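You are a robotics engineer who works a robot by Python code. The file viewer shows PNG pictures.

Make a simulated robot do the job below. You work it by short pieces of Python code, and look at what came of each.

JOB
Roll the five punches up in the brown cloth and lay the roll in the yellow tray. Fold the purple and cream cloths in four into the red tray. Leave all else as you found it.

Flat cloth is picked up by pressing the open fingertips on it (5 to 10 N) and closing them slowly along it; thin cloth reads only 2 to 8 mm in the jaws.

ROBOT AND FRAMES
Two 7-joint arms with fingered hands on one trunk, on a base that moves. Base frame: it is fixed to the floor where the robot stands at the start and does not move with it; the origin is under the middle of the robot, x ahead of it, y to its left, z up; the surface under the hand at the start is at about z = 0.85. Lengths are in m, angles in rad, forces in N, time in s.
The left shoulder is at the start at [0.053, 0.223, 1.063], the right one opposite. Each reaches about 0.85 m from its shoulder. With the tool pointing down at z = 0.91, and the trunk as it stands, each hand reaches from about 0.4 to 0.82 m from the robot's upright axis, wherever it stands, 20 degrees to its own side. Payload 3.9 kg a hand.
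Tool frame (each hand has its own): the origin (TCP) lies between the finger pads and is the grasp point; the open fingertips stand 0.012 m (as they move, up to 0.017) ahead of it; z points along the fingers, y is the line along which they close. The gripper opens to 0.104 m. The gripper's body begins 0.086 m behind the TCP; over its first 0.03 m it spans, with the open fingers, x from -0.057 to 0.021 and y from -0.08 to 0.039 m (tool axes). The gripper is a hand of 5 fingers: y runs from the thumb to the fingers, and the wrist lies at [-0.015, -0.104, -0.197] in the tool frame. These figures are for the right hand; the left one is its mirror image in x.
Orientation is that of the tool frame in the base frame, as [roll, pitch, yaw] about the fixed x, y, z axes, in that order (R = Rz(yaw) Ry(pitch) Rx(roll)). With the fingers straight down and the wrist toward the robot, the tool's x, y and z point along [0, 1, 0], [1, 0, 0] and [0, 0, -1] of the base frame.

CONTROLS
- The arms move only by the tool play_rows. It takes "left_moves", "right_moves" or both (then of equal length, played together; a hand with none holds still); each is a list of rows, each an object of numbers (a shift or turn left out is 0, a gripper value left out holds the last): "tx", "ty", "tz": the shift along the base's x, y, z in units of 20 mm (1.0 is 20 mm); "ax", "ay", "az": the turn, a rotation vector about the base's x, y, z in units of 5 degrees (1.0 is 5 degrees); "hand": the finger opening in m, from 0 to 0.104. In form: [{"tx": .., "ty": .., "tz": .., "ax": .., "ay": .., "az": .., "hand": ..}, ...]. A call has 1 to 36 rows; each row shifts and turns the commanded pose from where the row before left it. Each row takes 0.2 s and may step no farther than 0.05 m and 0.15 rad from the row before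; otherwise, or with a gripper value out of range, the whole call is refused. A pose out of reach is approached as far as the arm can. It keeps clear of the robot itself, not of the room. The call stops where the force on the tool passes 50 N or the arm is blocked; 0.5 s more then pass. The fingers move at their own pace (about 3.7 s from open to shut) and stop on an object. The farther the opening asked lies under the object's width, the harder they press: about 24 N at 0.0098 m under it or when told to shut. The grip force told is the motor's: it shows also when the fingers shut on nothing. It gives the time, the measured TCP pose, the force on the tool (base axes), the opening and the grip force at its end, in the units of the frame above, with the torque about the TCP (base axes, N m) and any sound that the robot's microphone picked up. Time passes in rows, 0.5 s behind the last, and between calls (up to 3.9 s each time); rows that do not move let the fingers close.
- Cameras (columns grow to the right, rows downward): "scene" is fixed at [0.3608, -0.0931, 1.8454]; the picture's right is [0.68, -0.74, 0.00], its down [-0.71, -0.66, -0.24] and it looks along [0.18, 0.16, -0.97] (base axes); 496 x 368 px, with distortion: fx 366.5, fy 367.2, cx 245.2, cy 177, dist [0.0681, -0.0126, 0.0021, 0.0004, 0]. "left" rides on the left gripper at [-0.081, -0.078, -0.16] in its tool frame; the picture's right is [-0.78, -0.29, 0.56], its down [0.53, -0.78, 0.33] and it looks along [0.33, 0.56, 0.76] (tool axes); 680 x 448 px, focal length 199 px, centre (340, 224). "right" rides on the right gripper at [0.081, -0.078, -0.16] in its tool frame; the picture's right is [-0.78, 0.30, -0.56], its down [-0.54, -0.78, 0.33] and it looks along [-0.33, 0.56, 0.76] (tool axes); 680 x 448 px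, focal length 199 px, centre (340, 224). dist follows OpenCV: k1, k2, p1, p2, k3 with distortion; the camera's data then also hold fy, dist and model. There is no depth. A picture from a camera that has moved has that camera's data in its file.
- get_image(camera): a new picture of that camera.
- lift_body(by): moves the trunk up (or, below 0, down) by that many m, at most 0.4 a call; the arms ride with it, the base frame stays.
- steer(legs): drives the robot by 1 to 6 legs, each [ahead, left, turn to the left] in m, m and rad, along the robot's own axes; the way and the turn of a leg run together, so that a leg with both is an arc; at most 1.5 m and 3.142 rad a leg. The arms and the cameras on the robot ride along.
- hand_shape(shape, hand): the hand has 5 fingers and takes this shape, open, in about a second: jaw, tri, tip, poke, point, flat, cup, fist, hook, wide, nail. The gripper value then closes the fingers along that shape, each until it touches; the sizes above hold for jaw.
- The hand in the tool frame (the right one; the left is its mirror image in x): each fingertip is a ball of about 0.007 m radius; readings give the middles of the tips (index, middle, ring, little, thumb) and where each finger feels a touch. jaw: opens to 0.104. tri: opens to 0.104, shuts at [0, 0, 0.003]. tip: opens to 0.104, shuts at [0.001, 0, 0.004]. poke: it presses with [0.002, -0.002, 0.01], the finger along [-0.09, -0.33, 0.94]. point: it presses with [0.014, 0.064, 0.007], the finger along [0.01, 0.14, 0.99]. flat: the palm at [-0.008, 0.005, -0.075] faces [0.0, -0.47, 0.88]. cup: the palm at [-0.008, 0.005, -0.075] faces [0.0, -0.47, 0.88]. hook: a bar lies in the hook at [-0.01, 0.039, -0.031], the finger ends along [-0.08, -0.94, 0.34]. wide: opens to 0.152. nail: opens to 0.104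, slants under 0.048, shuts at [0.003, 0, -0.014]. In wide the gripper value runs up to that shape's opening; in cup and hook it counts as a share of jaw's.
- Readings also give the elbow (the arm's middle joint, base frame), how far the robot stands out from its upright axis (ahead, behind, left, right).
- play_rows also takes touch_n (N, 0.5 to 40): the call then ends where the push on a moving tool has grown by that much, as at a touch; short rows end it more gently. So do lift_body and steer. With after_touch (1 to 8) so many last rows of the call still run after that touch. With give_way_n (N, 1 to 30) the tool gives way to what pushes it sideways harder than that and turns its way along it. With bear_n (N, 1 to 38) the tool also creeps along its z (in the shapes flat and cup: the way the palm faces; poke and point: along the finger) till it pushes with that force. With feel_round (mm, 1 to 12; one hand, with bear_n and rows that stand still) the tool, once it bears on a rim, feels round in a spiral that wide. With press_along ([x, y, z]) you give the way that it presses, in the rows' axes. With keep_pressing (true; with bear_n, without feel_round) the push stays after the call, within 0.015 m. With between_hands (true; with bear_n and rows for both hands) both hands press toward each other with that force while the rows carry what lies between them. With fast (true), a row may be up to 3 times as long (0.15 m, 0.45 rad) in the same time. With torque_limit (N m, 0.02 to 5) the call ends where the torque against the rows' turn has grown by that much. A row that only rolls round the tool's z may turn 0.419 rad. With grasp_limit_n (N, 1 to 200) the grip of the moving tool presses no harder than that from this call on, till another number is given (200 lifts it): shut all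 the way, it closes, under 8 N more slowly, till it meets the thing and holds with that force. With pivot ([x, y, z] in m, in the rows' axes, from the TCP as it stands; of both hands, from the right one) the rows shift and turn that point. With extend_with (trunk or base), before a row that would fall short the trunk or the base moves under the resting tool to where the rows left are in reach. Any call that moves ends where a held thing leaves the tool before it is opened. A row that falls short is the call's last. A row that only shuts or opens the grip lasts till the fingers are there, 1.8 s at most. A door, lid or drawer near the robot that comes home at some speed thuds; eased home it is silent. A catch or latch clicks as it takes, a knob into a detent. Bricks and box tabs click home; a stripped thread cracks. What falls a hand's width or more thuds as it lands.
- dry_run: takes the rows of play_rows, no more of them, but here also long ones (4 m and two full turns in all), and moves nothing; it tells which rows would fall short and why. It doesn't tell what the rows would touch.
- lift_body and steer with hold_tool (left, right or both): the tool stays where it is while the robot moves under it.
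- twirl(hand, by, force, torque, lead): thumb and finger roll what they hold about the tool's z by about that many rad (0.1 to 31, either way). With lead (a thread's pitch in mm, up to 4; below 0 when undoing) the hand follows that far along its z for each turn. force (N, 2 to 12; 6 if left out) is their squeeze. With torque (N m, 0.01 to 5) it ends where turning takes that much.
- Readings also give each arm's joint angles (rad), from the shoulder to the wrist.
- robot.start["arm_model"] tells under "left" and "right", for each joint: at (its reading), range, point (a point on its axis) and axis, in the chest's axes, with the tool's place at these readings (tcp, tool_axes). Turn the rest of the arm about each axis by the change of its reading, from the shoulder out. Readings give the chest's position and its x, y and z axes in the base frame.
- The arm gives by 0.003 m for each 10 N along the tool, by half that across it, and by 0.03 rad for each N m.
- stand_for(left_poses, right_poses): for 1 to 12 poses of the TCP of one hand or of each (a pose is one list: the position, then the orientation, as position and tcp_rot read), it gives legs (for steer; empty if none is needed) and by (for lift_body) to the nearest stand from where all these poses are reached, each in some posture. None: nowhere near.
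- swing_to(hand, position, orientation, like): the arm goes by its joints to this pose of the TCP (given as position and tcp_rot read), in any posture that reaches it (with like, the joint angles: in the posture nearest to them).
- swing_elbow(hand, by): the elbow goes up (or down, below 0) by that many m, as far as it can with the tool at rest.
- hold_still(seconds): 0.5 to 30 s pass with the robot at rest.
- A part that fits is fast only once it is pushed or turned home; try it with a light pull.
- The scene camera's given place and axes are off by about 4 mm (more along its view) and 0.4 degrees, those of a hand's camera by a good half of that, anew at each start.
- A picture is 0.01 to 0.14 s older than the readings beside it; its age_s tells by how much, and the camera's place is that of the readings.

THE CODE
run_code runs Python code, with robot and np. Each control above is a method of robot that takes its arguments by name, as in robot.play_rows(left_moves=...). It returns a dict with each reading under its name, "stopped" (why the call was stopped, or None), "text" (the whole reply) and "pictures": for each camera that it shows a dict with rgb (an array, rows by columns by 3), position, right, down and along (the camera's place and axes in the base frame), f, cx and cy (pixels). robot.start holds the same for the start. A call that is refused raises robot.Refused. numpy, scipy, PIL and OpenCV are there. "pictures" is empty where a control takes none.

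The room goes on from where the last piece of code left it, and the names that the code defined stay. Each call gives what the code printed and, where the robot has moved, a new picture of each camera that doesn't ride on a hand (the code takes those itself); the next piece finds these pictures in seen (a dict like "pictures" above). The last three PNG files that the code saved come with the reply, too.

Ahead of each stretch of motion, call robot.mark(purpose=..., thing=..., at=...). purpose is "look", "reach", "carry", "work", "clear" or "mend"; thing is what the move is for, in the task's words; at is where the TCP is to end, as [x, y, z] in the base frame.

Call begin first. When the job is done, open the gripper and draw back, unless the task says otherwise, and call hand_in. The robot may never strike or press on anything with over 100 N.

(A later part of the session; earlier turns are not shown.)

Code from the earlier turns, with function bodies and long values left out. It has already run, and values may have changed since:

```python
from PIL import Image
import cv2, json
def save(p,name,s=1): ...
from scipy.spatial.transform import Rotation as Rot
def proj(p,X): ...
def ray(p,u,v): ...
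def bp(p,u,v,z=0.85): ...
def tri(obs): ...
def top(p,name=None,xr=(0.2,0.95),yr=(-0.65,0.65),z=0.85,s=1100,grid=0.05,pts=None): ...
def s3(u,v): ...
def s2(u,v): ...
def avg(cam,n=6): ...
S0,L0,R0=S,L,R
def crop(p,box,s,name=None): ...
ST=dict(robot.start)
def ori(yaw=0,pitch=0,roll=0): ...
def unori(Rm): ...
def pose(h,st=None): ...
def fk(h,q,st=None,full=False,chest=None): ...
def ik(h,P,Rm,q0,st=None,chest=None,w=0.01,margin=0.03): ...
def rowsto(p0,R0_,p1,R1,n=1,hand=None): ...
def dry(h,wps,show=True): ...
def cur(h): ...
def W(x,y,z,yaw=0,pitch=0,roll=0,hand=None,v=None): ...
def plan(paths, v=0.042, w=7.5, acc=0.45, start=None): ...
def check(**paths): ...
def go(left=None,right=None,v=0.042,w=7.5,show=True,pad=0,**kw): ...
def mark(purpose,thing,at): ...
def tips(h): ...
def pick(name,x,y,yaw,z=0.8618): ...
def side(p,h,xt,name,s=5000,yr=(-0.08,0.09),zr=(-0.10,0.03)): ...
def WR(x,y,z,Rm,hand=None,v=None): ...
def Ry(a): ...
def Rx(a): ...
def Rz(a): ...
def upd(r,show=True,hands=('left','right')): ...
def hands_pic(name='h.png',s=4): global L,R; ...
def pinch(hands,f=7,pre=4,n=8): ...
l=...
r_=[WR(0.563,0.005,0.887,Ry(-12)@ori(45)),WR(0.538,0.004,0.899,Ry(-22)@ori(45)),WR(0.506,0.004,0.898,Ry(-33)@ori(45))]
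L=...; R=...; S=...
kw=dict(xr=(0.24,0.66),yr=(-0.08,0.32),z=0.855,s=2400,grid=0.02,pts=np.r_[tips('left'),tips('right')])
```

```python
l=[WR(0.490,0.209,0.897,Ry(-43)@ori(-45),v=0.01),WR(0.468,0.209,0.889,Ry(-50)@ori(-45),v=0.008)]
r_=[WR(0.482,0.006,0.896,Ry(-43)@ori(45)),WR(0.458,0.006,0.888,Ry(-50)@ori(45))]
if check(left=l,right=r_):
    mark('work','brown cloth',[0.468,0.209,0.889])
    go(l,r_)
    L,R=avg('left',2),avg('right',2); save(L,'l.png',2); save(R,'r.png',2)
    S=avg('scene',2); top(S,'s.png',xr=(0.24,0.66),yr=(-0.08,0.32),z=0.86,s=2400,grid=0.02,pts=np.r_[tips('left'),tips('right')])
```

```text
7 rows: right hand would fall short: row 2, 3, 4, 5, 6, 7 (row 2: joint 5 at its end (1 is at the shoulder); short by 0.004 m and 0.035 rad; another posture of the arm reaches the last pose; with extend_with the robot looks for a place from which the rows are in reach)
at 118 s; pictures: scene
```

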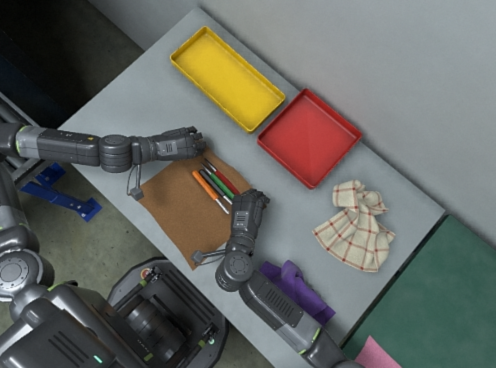

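```python
print(ST['left_joint angles'],ST['right_joint angles'],ST['left_elbow'],ST['right_elbow'])
for yaw in [45,35,25,15]:
  for p in [-36,-42,-48]:
    for rx in [0,-12]:
      print(yaw,p,rx,end=' '); 
      R_=plan({'right':[WR(0.458,0.006,0.888,Ry(p)@Rx(rx)@ori(yaw))]}); t=robot.dry_run(**R_)['text'].split('\n')[0]; print(t[:130])
```

```text
[1.475, 1.281, -1.408, 2.25, 0.712, -0.634, 0.429] [1.62, 0.576, -1.574, 2.19, -2.751, 1.164, -2.22] [0.163, 0.531, 1.038] [0.338, -0.385, 1.033]
45 -36 0 right hand would fall short: row 3, 4 (row 3: joint 5 at its end (1 is at the shoulder); short by 0.004 m and 0.0 rad; another pos
45 -36 -12 every row is in reach
45 -42 0 right hand would fall short: row 2, 3, 4 (row 2: joint 5 at its end (1 is at the shoulder); short by 0.007 m and 0.017 rad; anothe
45 -42 -12 every row is in reach
45 -48 0 right hand would fall short: row 2, 3, 4, 5 (row 2: joint 5 at its end (1 is at the shoulder); short by 0.004 m and 0.017 rad; ano
45 -48 -12 every row is in reach
35 -36 0 right hand would fall short: row 3 (row 3: joint 5 at its end (1 is at the shoulder); short by 0.015 m and 0.052 rad; another post
35 -36 -12 every row is in reach
35 -42 0 right hand would fall short: row 2, 3, 4 (row 2: joint 5 at its end (1 is at the shoulder); short by 0.011 m and 0.052 rad; anothe
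35 -42 -12 every row is in reach
35 -48 0 right hand would fall short: row 2, 3, 4, 5 (row 2: joint 5 at its end (1 is at the shoulder); short by 0.007 m and 0.052 rad; ano
35 -48 -12 every row is in reach
25 -36 0 every row is in reach
25 -36 -12 every row is in reach
25 -42 0 right hand would fall short: row 3, 4 (row 3: joint 5 at its end (1 is at the shoulder); short by 0.017 m and 0.122 rad; another p
25 -42 -12 every row is in reach
25 -48 0 right hand would fall short: row 2, 3, 4, 5 (row 2: joint 5 at its end (1 is at the shoulder); short by 0.003 m and 0.035 rad; ano
25 -48 -12 every row is in reach
15 -36 0 every row is in reach
15 -36 -12 every row is in reach
15 -42 0 right hand would fall short: row 3, 4, 5, 6 (row 3: joint 5 at its end (1 is at the shoulder); short by 0.007 m and 0.087 rad; ano
15 -42 -12 every row is in reach
15 -48 0 right hand would fall short: row 3, 4, 5, 6 (row 3: joint 5 at its end (1 is at the shoulder); short by 0.009 m and 0.105 rad; ano
15 -48 -12 every row is in reach
at 118 s; pictures: scene
```

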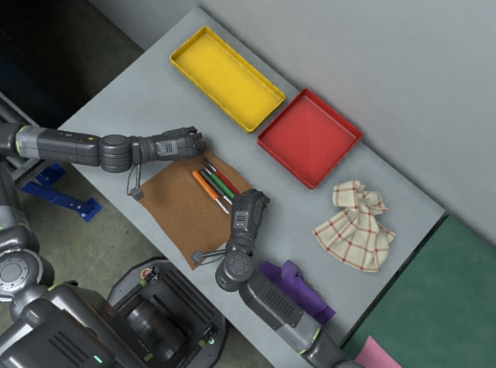

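```python
l=[WR(0.490,0.209,0.897,Ry(-42)@ori(-45),v=0.01),WR(0.468,0.209,0.889,Ry(-48)@ori(-45),v=0.008)]
r_=[WR(0.482,0.006,0.896,Ry(-41)@Rx(-9)@ori(45)),WR(0.458,0.006,0.888,Ry(-47)@Rx(-12)@ori(45))]
if check(left=l,right=r_):
    mark('work','brown cloth',[0.468,0.209,0.889])
    go(l,r_)
    L,R=avg('left',2),avg('right',2); save(L,'l.png',2); save(R,'r.png',2)
    S=avg('scene',2); top(S,'s.png',xr=(0.24,0.66),yr=(-0.08,0.32),z=0.86,s=2400,grid=0.02,pts=np.r_[tips('left'),tips('right')])
```

```text
7 rows: every row is in reach
 t=120.1 left [0.4672 0.2094 0.8889] [-56.1 -31.9  38.3] F [0.0, -3.5, 0.0] gap 0.0 grip 24.0 []
 t=120.1 right [0.4583 0.0056 0.8869] [ 49.4 -24.7 -42.8] F [0.0, 3.4, 0.0] gap 0.0 grip 24.1 []
at 121 s; pictures: scene, l.png, r.png, s.png
```

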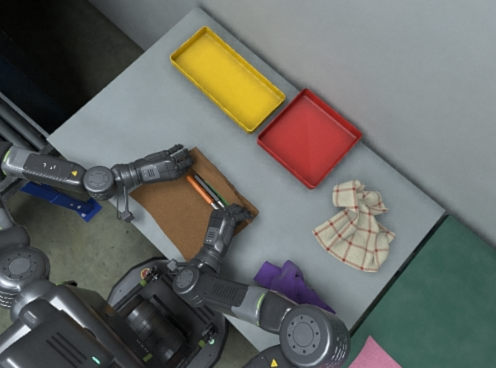

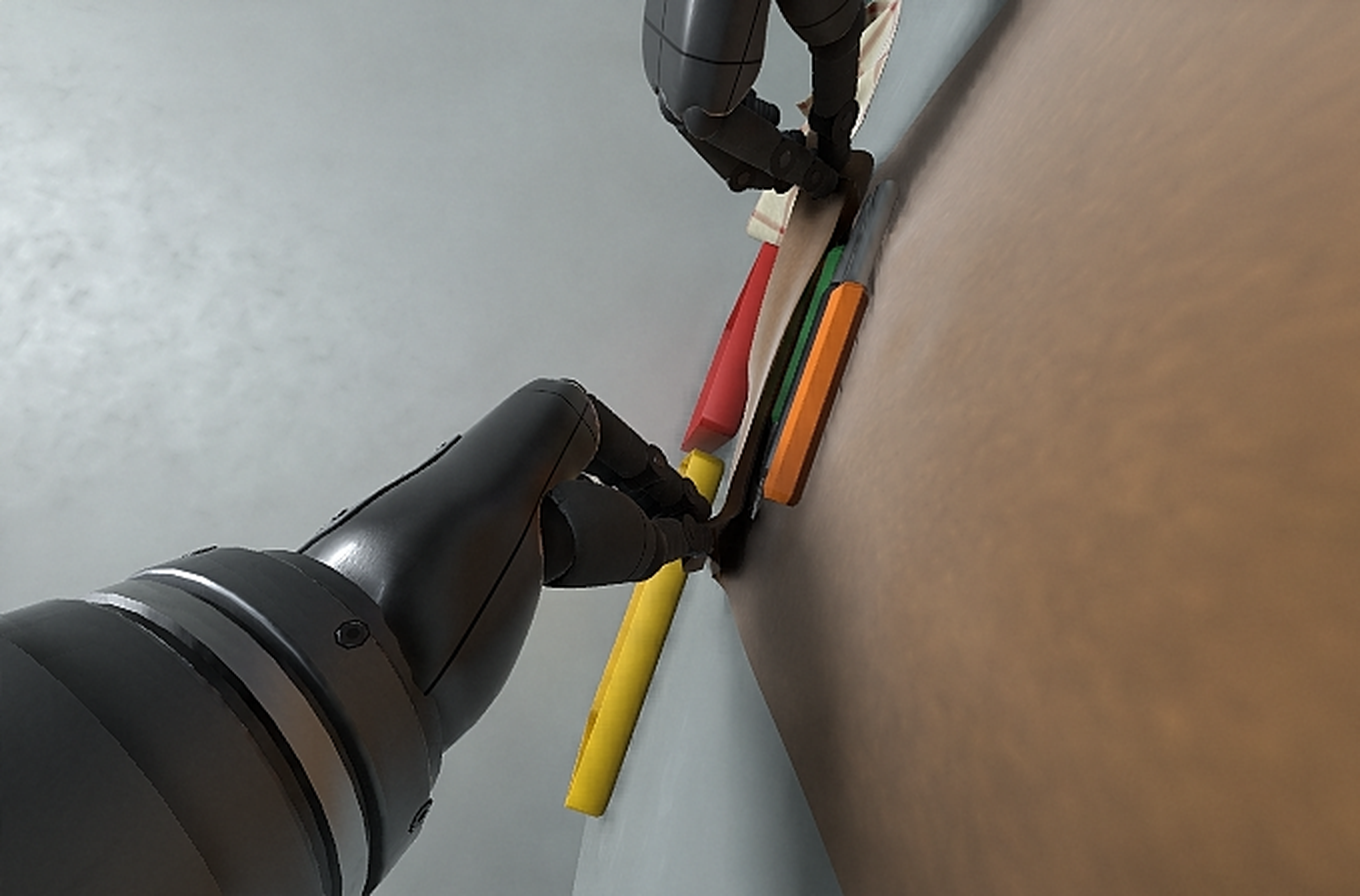

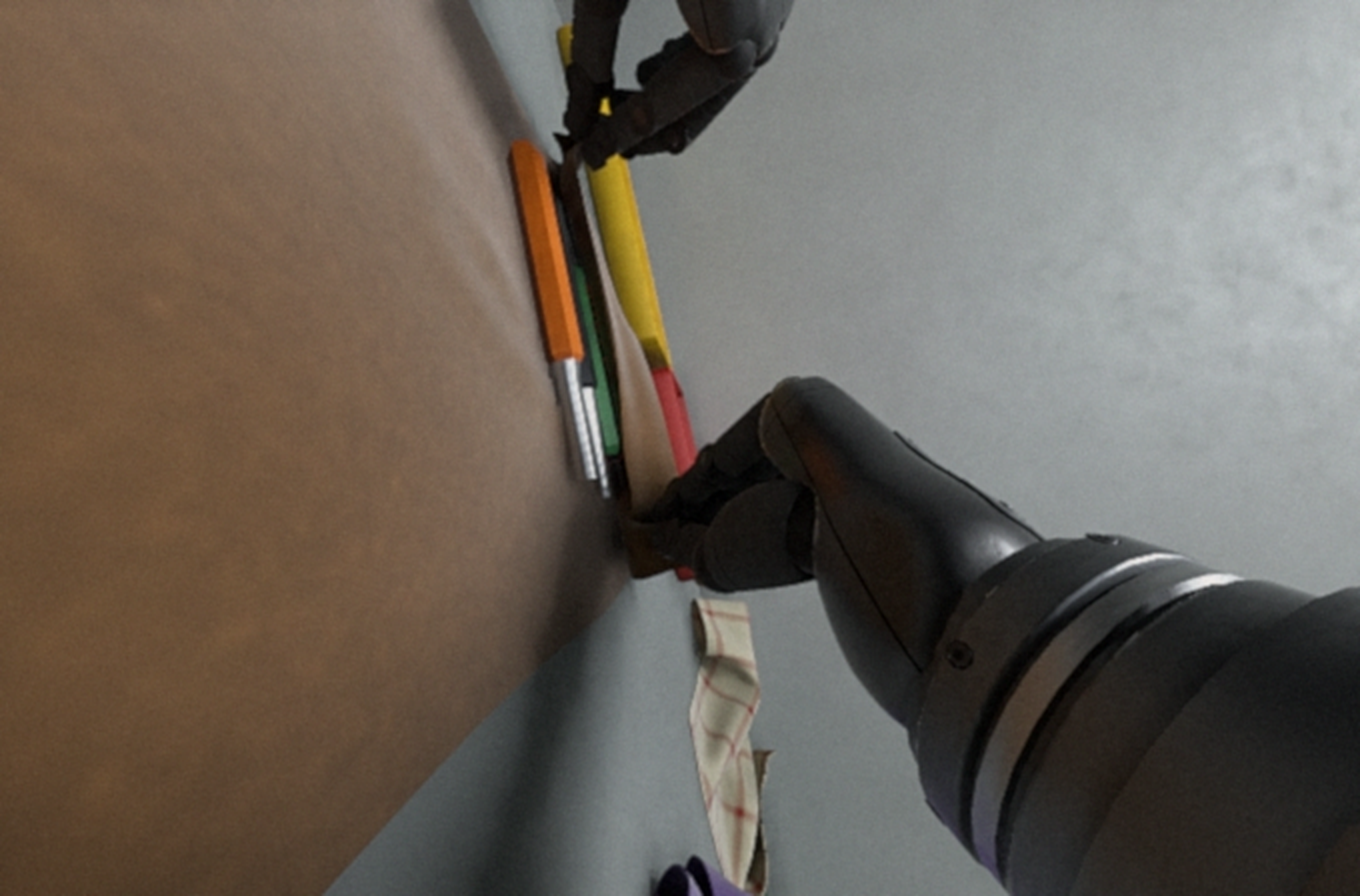

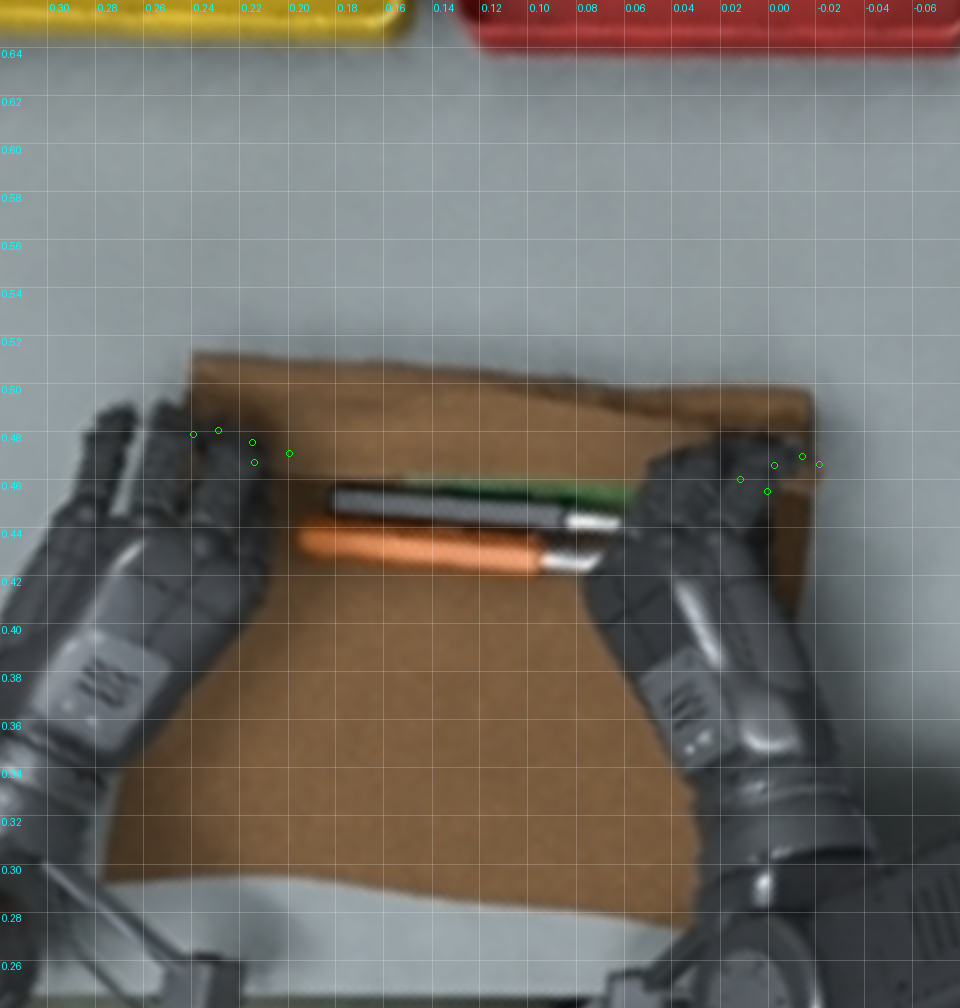

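```python
mark('clear','brown cloth',[0.45,0.25,0.94])
cl,cr=cur('left'),cur('right')
upd(robot.play_rows(left_moves=[dict(hand=0.024)],right_moves=[dict(hand=0.024)]),show=False)
l=[WR(0.452,0.222,0.905,Ry(-42)@ori(-45),v=0.015),WR(0.43,0.26,0.95,Ry(-15)@ori(-50),hand=0.04)]
r_=[WR(0.443,-0.008,0.904,Ry(-41)@Rx(-10)@ori(45)),WR(0.43,-0.04,0.95,Ry(-12)@ori(40),hand=0.04)]
if check(left=l,right=r_): go(l,r_)
L,R=avg('left',2),avg('right',2); save(L,'l.png',2); save(R,'r.png',2)
S=avg('scene',2); top(S,'s.png',xr=(0.24,0.66),yr=(-0.08,0.32),z=0.86,s=2400,grid=0.02,pts=np.r_[tips('left'),tips('right')])
```

```text
8 rows: every row is in reach
 t=124.7 left [0.4292 0.2592 0.9496] [-51.1  -9.6  11.5] F [0.1, 0.0, -0.4] gap 0.0382 grip 0.0 []
 t=124.7 right [ 0.4295 -0.0397  0.9504] [40.7 -9.4 -8. ] F [0.1, 0.0, 0.2] gap 0.0403 grip 0.1 []
at 125 s; pictures: scene, l.png, r.png, s.png
```

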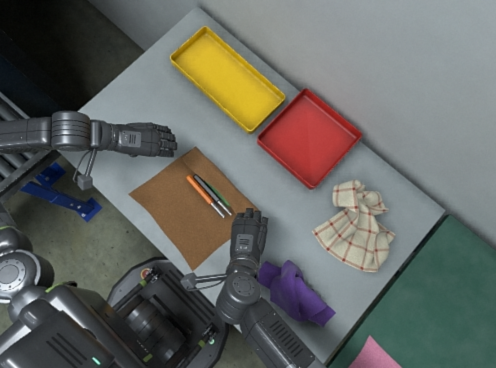

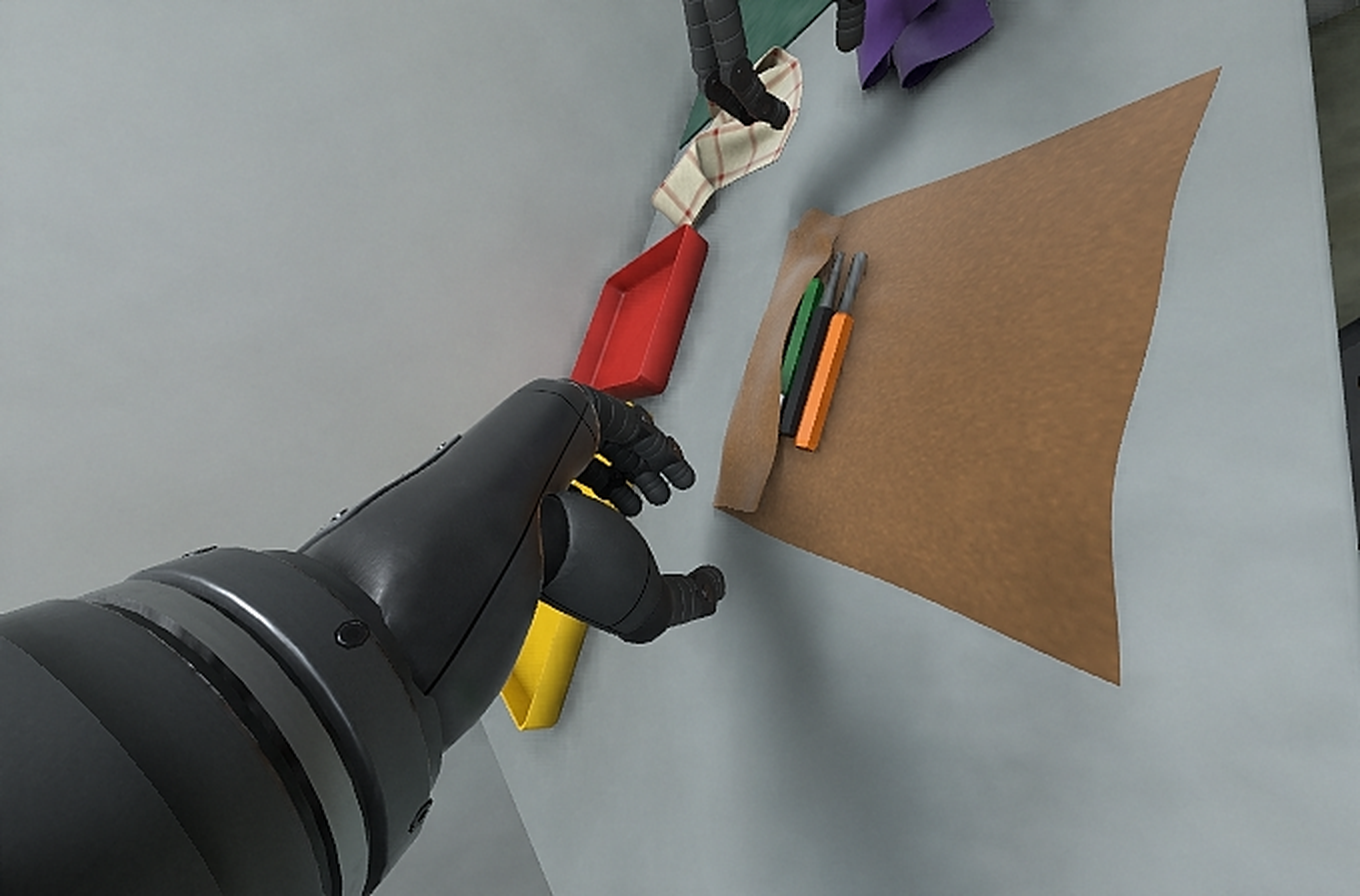

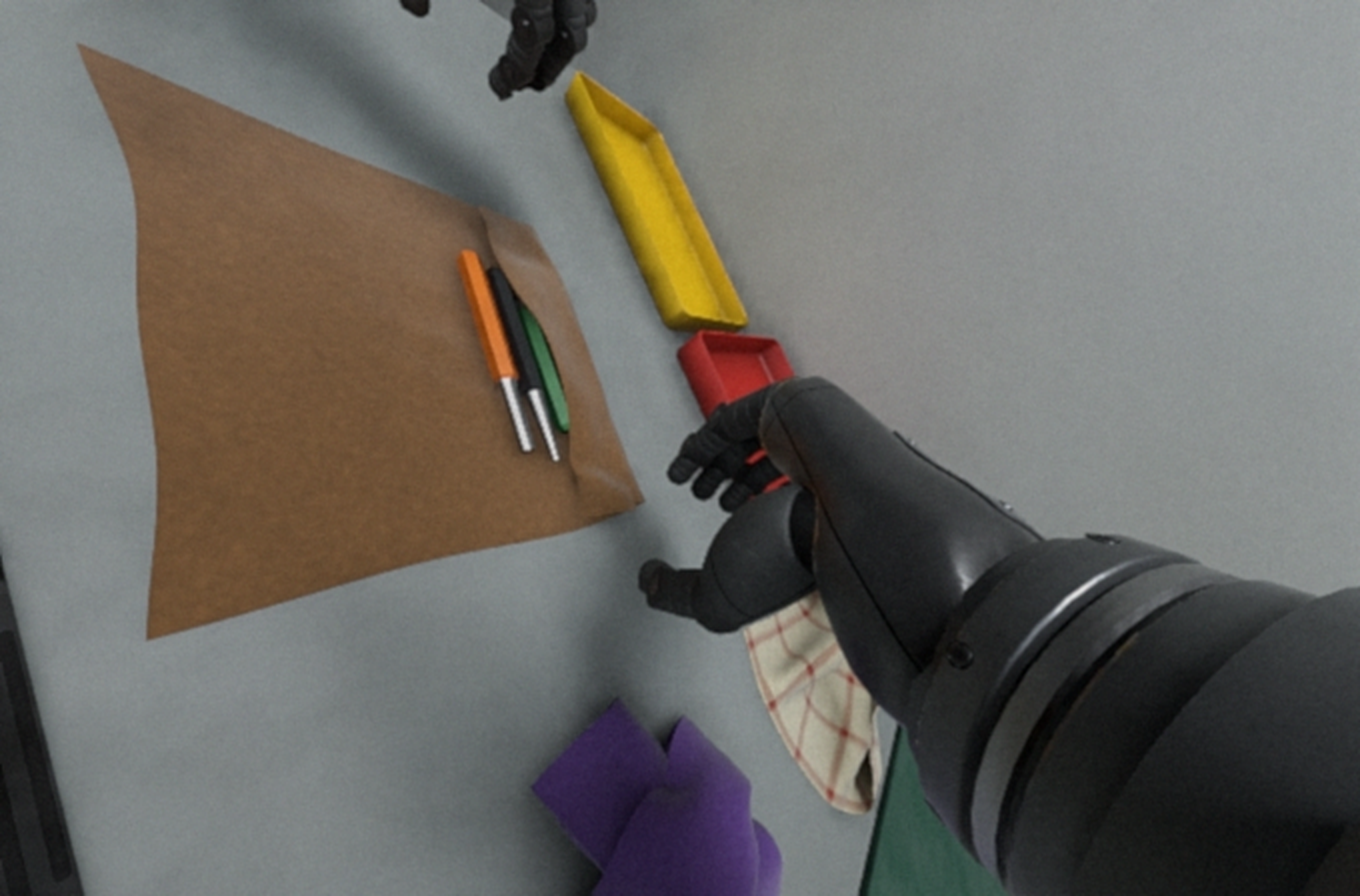

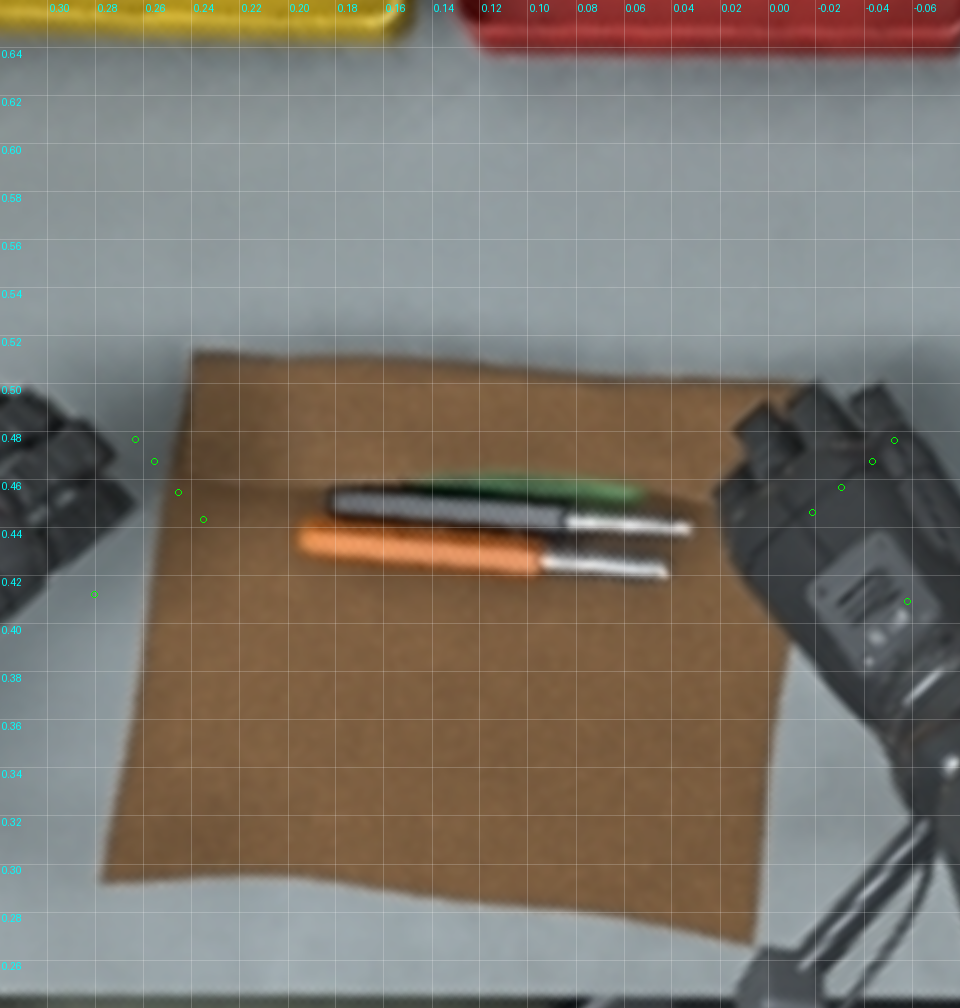

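```python
def enh(I,g=1.0):
    a=np.asarray(I).astype(float); lo,hi=np.percentile(a,1),np.percentile(a,99.5)
    return Image.fromarray((255*np.clip((a-lo)/(hi-lo),0,1)**g).astype(np.uint8))
L,R=avg('left',8),avg('right',8)
enh(crop(L,(340,90,450,270),6)).save('l.png'); enh(crop(R,(210,90,340,270),6)).save('r.png')
a=top(L,None,xr=(0.40,0.54),yr=(-0.05,0.27),z=0.858,s=4000,grid=0.02); b=top(R,None,xr=(0.40,0.54),yr=(-0.05,0.27),z=0.858,s=4000,grid=0.02)
I=Image.new('RGB',(a.width,a.height*2)); I.paste(enh(a),(0,0)); I.paste(enh(b),(0,a.height)); I.save('t.png')
```

```text
at 125 s; pictures: l.png, r.png, t.png
```

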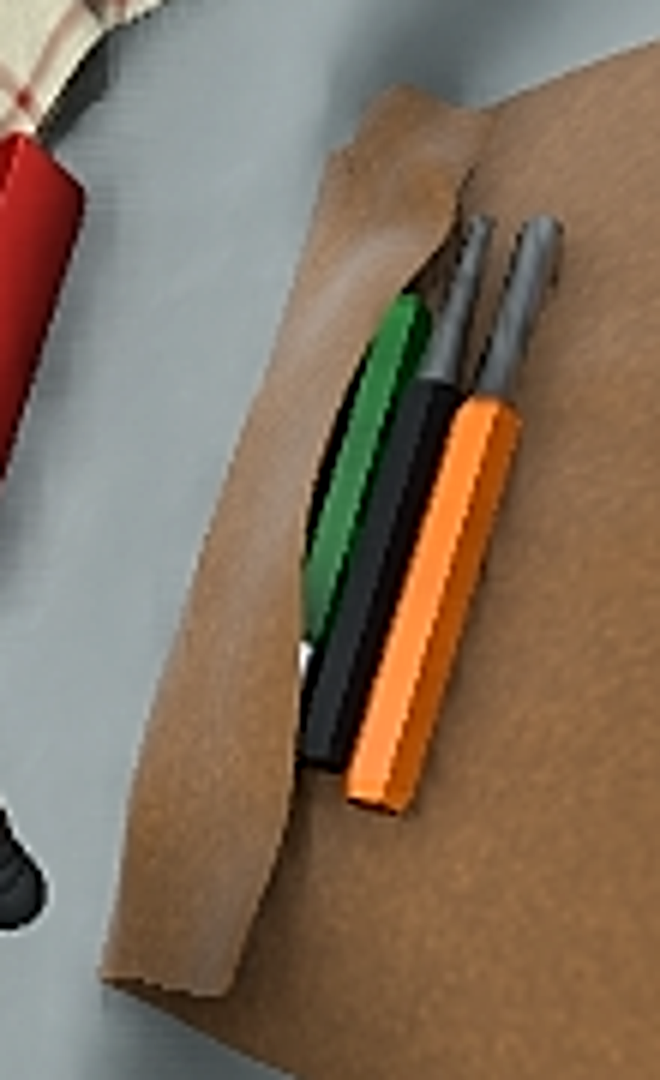

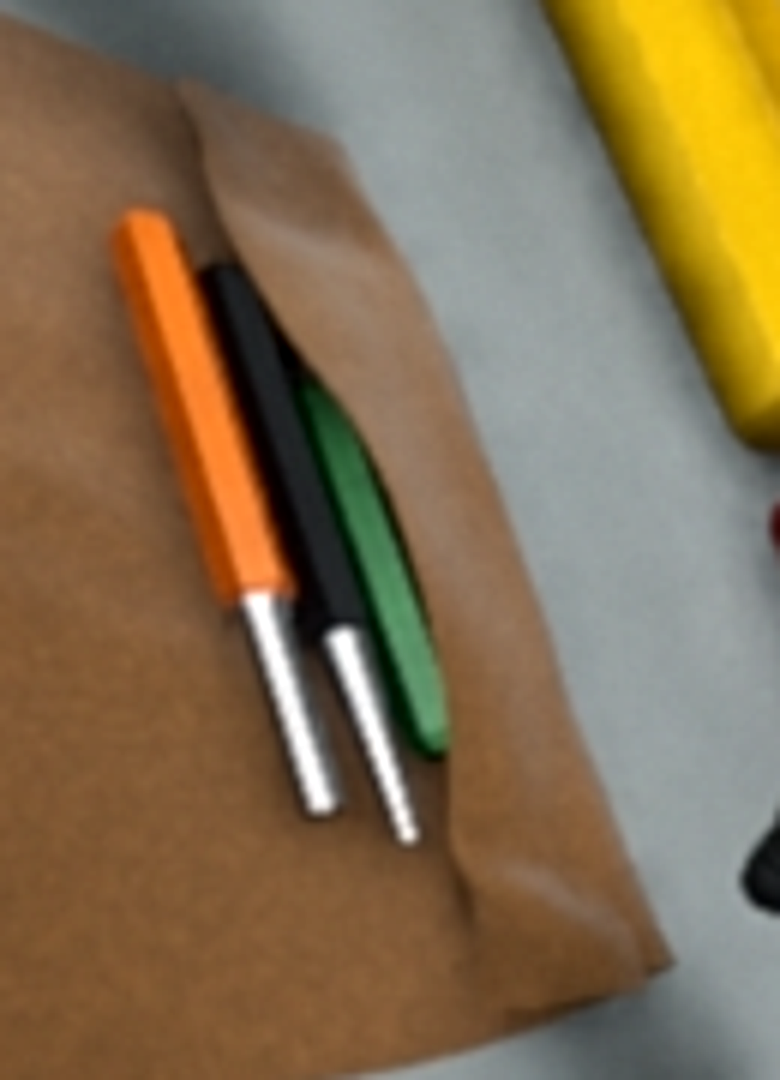

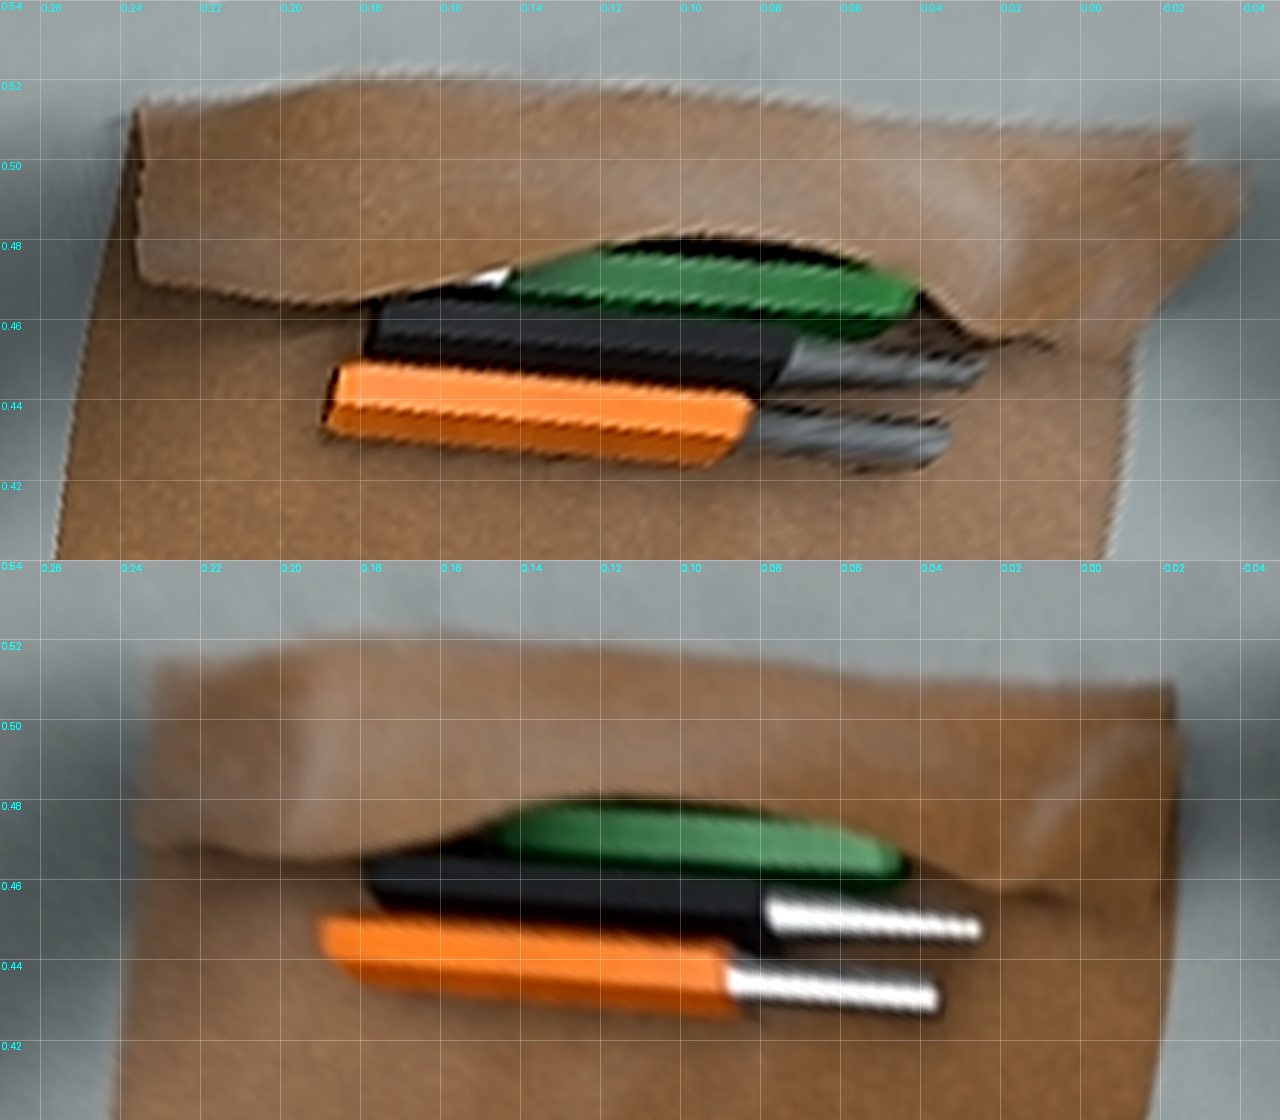

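```python
def rect(p,xr,yr,z,s=1000):
    a=np.asarray(top(p,None,xr=xr,yr=yr,z=z,s=s,grid=0)).astype(np.float32).mean(2)
    a=np.log(a+5); return cv2.GaussianBlur(a,(0,0),0.8)-cv2.GaussianBlur(a,(0,0),3.0)
ref=rect(L0,(0.26,0.63),(-0.04,0.28),0.851)
def match(p,x,y,z,hx=0.012,hy=0.016,flips=(0,1)):
    big=rect(p,(x-0.04,x+0.04),(y-0.04,y+0.04),z); best=[]
    for fl in flips:
        for a in range(-16,17,2):
            M=cv2.getRotationMatrix2D((big.shape[1]/2,big.shape[0]/2),a,1); t=cv2.warpAffine(big,M,big.shape[::-1])
            t=t[int(40-hx*1000):int(40+hx*1000),int(40-hy*1000):int(40+hy*1000)]
            if fl: t=t[::-1].copy()
            c=cv2.matchTemplate(ref,t,cv2.TM_CCOEFF_NORMED); i,j=np.unravel_index(c.argmax(),c.shape)
            best.append((round(float(c.max()),2),fl,a,round(0.63-(i+hx*1000)/1000,3),round(0.28-(j+hy*1000)/1000,3)))
    return sorted(best)[::-1][:3]
for x,y,z in [(0.33,0.22,.851),(0.36,0.15,.851),(0.40,0.2,.851),(0.40,0.1,.851),(0.44,0.22,.851),(0.488,0.21,.862),(0.486,0.18,.866),(0.488,0.15,.867),(0.488,0.12,.867)]:
    print((x,y),match(L,x,y,z))
a=np.r_[ref[:, :],rect(L,(0.26,0.53),(-0.04,0.28),0.862)]
Image.fromarray(np.clip(128+a*2500,0,255).astype(np.uint8)).resize((a.shape[1]*2,a.shape[0]*2)).save('t.png')
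```

```text
(0.33, 0.22) [(0.89, 0, 4, np.float64(0.311), np.float64(0.208)), (0.88, 0, 6, np.float64(0.311), np.float64(0.208)), (0.84, 0, 2, np.float64(0.311), np.float64(0.208))]
(0.36, 0.15) [(0.88, 0, 6, np.float64(0.347), np.float64(0.141)), (0.87, 0, 4, np.float64(0.347), np.float64(0.141)), (0.82, 0, 8, np.float64(0.347), np.float64(0.141))]
(0.4, 0.2) [(0.83, 0, 6, np.float64(0.383), np.float64(0.195)), (0.82, 0, 4, np.float64(0.383), np.float64(0.195)), (0.78, 0, 8, np.float64(0.383), np.float64(0.195))]
(0.4, 0.1) [(0.91, 0, 4, np.float64(0.391), np.float64(0.095)), (0.88, 0, 6, np.float64(0.391), np.float64(0.095)), (0.86, 0, 2, np.float64(0.391), np.float64(0.095))]
(0.44, 0.22) [(0.84, 0, 8, np.float64(0.422), np.float64(0.219)), (0.84, 0, 6, np.float64(0.422), np.float64(0.219)), (0.78, 0, 10, np.float64(0.422), np.float64(0.219))]
(0.488, 0.21) [(0.58, 0, -4, np.float64(0.276), np.float64(-0.018)), (0.56, 0, 14, np.float64(0.275), np.float64(-0.017)), (0.51, 0, -6, np.float64(0.273), np.float64(-0.017))]
(0.486, 0.18) [(0.65, 0, 8, np.float64(0.273), np.float64(-0.018)), (0.56, 0, 4, np.float64(0.273), np.float64(-0.017)), (0.55, 0, 6, np.float64(0.276), np.float64(-0.02))]
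(0.488, 0.15) [(0.6, 0, -10, np.float64(0.276), np.float64(-0.018)), (0.55, 0, -12, np.float64(0.275), np.float64(-0.017)), (0.5, 0, 8, np.float64(0.276), np.float64(-0.018))]
(0.488, 0.12) [(0.9, 0, 16, np.float64(0.315), np.float64(0.019)), (0.89, 0, 14, np.float64(0.295), np.float64(0.038)), (0.88, 0, 12, np.float64(0.316), np.float64(0.019))]
at 125 s; pictures: t.png
```

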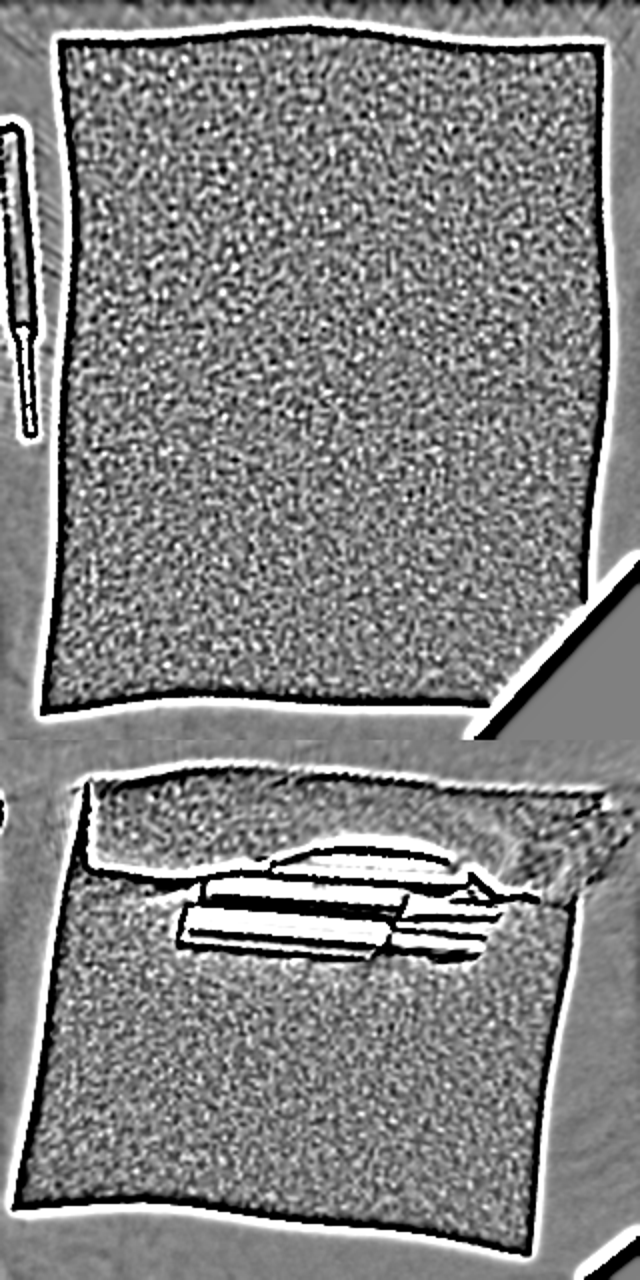

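```python
refc=np.clip(ref,-0.04,0.04)
def match(p,x,y,z,hx=0.009,hy=0.018,xmin=0.26,scales=(0.8,0.9,1,1.12,1.25),shears=(-.3,0,.3),angs=range(-16,17,4)):
    big=np.clip(rect(p,(x-0.04,x+0.04),(y-0.04,y+0.04),z),-0.04,0.04); best=[]
    rr=refc[:int((0.63-xmin)*1000)]
    for fl in (0,1):
      for sc in scales:
       for sh in shears:
        for a in angs:
            A=cv2.getRotationMatrix2D((0,0),a,1)[:,:2]@np.array([[1,sh],[0,sc]]); c0=np.array([39.5,39.5])
            t=cv2.warpAffine(big,np.c_[A,c0-A@c0],big.shape[::-1])
            t=t[int(40-hx*1000):int(40+hx*1000),int(40-hy*1000):int(40+hy*1000)]
            if fl: t=t[::-1].copy()
            c=cv2.matchTemplate(rr,t,cv2.TM_CCOEFF_NORMED); i,j=np.unravel_index(c.argmax(),c.shape)
            best.append((round(float(c.max()),2),fl,a,sc,sh,round(float(0.63-(i+hx*1000)/1000),3),round(float(0.28-(j+hy*1000)/1000),3)))
    return sorted(best)[::-1][:2]
for x,y,z in [(0.488,0.21,.860),(0.485,0.18,.866),(0.495,0.18,.866),(0.49,0.15,.867),(0.492,0.12,.867),(0.49,0.08,.867)]:
    print((x,y),match(L,x,y,z,xmin=0.48))
```

```text
(0.488, 0.21) [(0.69, 0, 8, 1.12, 0, 0.595, 0.225), (0.69, 0, 4, 1, 0, 0.595, 0.225)]
(0.485, 0.18) [(0.74, 0, -8, 1.12, 0.3, 0.597, 0.193), (0.71, 0, -8, 1.25, 0.3, 0.597, 0.193)]
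(0.495, 0.18) [(0.45, 1, 8, 1.12, 0.3, 0.527, 0.06), (0.45, 1, -16, 1.25, 0.3, 0.57, 0.052)]
(0.49, 0.15) [(0.63, 0, -4, 1.25, 0, 0.6, 0.164), (0.61, 0, -4, 1.25, 0.3, 0.6, 0.164)]
(0.492, 0.12) [(0.67, 0, 0, 1.25, 0, 0.601, 0.133), (0.62, 0, -4, 1.25, 0, 0.601, 0.133)]
(0.49, 0.08) [(0.63, 0, -4, 1.25, 0, 0.597, 0.092), (0.57, 0, 0, 1.25, 0, 0.597, 0.092)]
at 125 s; pictures: none, as the robot has not moved
```

```python
def handpts(h,P_,Rm):
    sg=1 if h=='right' else -1
    loc=np.array([[0,0,0.012],[0,0.074,0],[0,-0.068,0],[-0.058*sg,0.06,-0.02],[0.081*sg,-0.078,-0.16],[-0.015*sg,-0.104,-0.197],[0,0.04,-0.08]])
    return P_+loc@Rm.T
q0=np.array(ST['right_joint angles']); print(q0,ST['left_joint angles'])
for tgt in [W(0.43,-0.08,0.97,75),W(0.43,-0.10,1.0,85),W(0.45,-0.12,1.02,85)]:
    p=tgt['p']; q1,e=ik('right',p[:3],ori(*p[3:]),np.array([1.8,0.9,-1.45,1.8,1.7,-1.2,-0.5]))
    print(p,np.round(q1,2),round(e,4))
    for s in np.linspace(0,1,7):
        P_,Rm=fk('right',q0+(q1-q0)*s); hp=handpts('right',P_,Rm); print('  ',np.round(P_,3),unori(Rm),'minz %.3f maxx %.3f maxy %.3f'%(hp[:,2].min(),hp[:,0].max(),hp[:,1].max()))
```

```text
[ 2.347  0.651 -1.983  2.311 -2.054  0.895 -1.957] [1.524, 1.47, -1.122, 2.262, 1.6, -0.949, -0.115]
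[ 0.43 -0.08  0.97 75.    0.    0.  ] [ 1.85  0.82 -1.39  1.97  1.85 -1.15 -0.14] 0.0
   [ 0.428 -0.041  0.951] [40.7 -9.4 -7.9] minz 0.939 maxx 0.505 maxy 0.006
   [0.334 0.044 0.987] [25.7 12.9 44.4] minz 0.948 maxx 0.405 maxy 0.075
   [0.34  0.095 1.111] [ 32.4  43.5 100.6] minz 1.025 maxx 0.414 maxy 0.123
   [0.449 0.069 1.191] [  80.8   51.4 -169.9] minz 1.111 maxx 0.471 maxy 0.115
   [ 0.553 -0.003  1.148] [ 101.2   23.9 -104. ] minz 1.072 maxx 0.565 maxy 0.065
   [ 0.548 -0.059  1.032] [ 90.6   0.5 -52.8] minz 1.025 maxx 0.566 maxy 0.015
   [ 0.43 -0.08  0.97] [75. -0.  0.] minz 0.958 maxx 0.502 maxy -0.009
[ 0.43 -0.1   1.   85.    0.    0.  ] [ 1.87  0.83 -1.33  1.87  2.02 -1.27 -0.39] 0.0
   [ 0.428 -0.041  0.951] [40.7 -9.4 -7.9] minz 0.939 maxx 0.505 maxy 0.006
   [0.338 0.049 0.997] [26.8 11.3 45.5] minz 0.958 maxx 0.410 maxy 0.081
   [0.356 0.095 1.136] [ 32.   38.7 102.6] minz 1.051 maxx 0.420 maxy 0.126
   [0.478 0.054 1.221] [  70.4   48.4 -175.4] minz 1.138 maxx 0.494 maxy 0.100
   [ 0.583 -0.032  1.168] [  93.7   27.6 -106. ] minz 1.096 maxx 0.594 maxy 0.042
   [ 0.563 -0.087  1.047] [ 90.9   6.6 -52.4] minz 1.039 maxx 0.581 maxy -0.013
   [ 0.43 -0.1   1.  ] [85. -0. -0.] minz 0.988 maxx 0.493 maxy -0.026
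[ 0.45 -0.12  1.02 85.    0.    0.  ] [ 1.89  0.82 -1.3   1.76  2.06 -1.35 -0.47] 0.0
   [ 0.428 -0.041  0.951] [40.7 -9.4 -7.9] minz 0.939 maxx 0.505 maxy 0.006
   [0.345 0.051 1.004] [26.6 10.1 46.1] minz 0.966 maxx 0.418 maxy 0.084
   [0.373 0.094 1.152] [ 30.5  36.  103.6] minz 1.068 maxx 0.431 maxy 0.124
   [0.504 0.039 1.242] [  63.9   46.2 -177.5] minz 1.157 maxx 0.526 maxy 0.090
   [ 0.61  -0.06   1.185] [  87.4   28.3 -107.2] minz 1.113 maxx 0.622 maxy 0.017
   [ 0.585 -0.115  1.062] [ 87.4   8.5 -52.2] minz 1.051 maxx 0.608 maxy -0.042
   [ 0.45 -0.12  1.02] [85. -0. -0.] minz 1.008 maxx 0.513 maxy -0.046
at 125 s; pictures: none, as the robot has not moved
```

```python
def eul(Rm): return [float(a) for a in Rot.from_matrix(Rm).as_euler('xyz')]
p=np.array([0.43,-0.11,0.97]); q1,e=ik('right',p,ori(80),np.array([1.8,0.9,-1.45,1.8,1.7,-1.2,-0.5]))
mark('reach','brown cloth',p)
upd(robot.swing_to(hand='right',position=[float(a) for a in p],orientation=eul(ori(80)),like=[float(a) for a in q1]),hands=['right'])
print(ST['right_joint angles'])
l=[W(0.455,0.17,0.93,-20,-3,hand=0.104),W(0.468,0.113,0.893,-5,-2)]
if check(left=l):
    mark('reach','five punches',[0.468,0.113,0.868])
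    go(l,v=0.03,pad=2)
L,R=avg('left',3),avg('right',3)
top(L,'t.png',xr=(0.38,0.56),yr=(-0.05,0.27),z=0.857,s=4000,grid=0.02,pts=tips('left')); save(R,'r.png',2)
```

```text
t=130.3 right [ 0.4307 -0.1103  0.97  ] [79.9 -0.1  0. ] F [-0.2, 0.5, 0.3] gap 0.0403 grip 0.1 []
[1.778, 0.885, -1.293, 1.95, 1.918, -1.234, -0.309]
9 rows: every row is in reach
 t=133.4 left [0.468  0.1134 0.8927] [-5.  -1.9 -0.3] F [0.4, 0.0, 0.3] gap 0.1021 grip 0.1 []
at 133 s; pictures: scene, t.png, r.png
```

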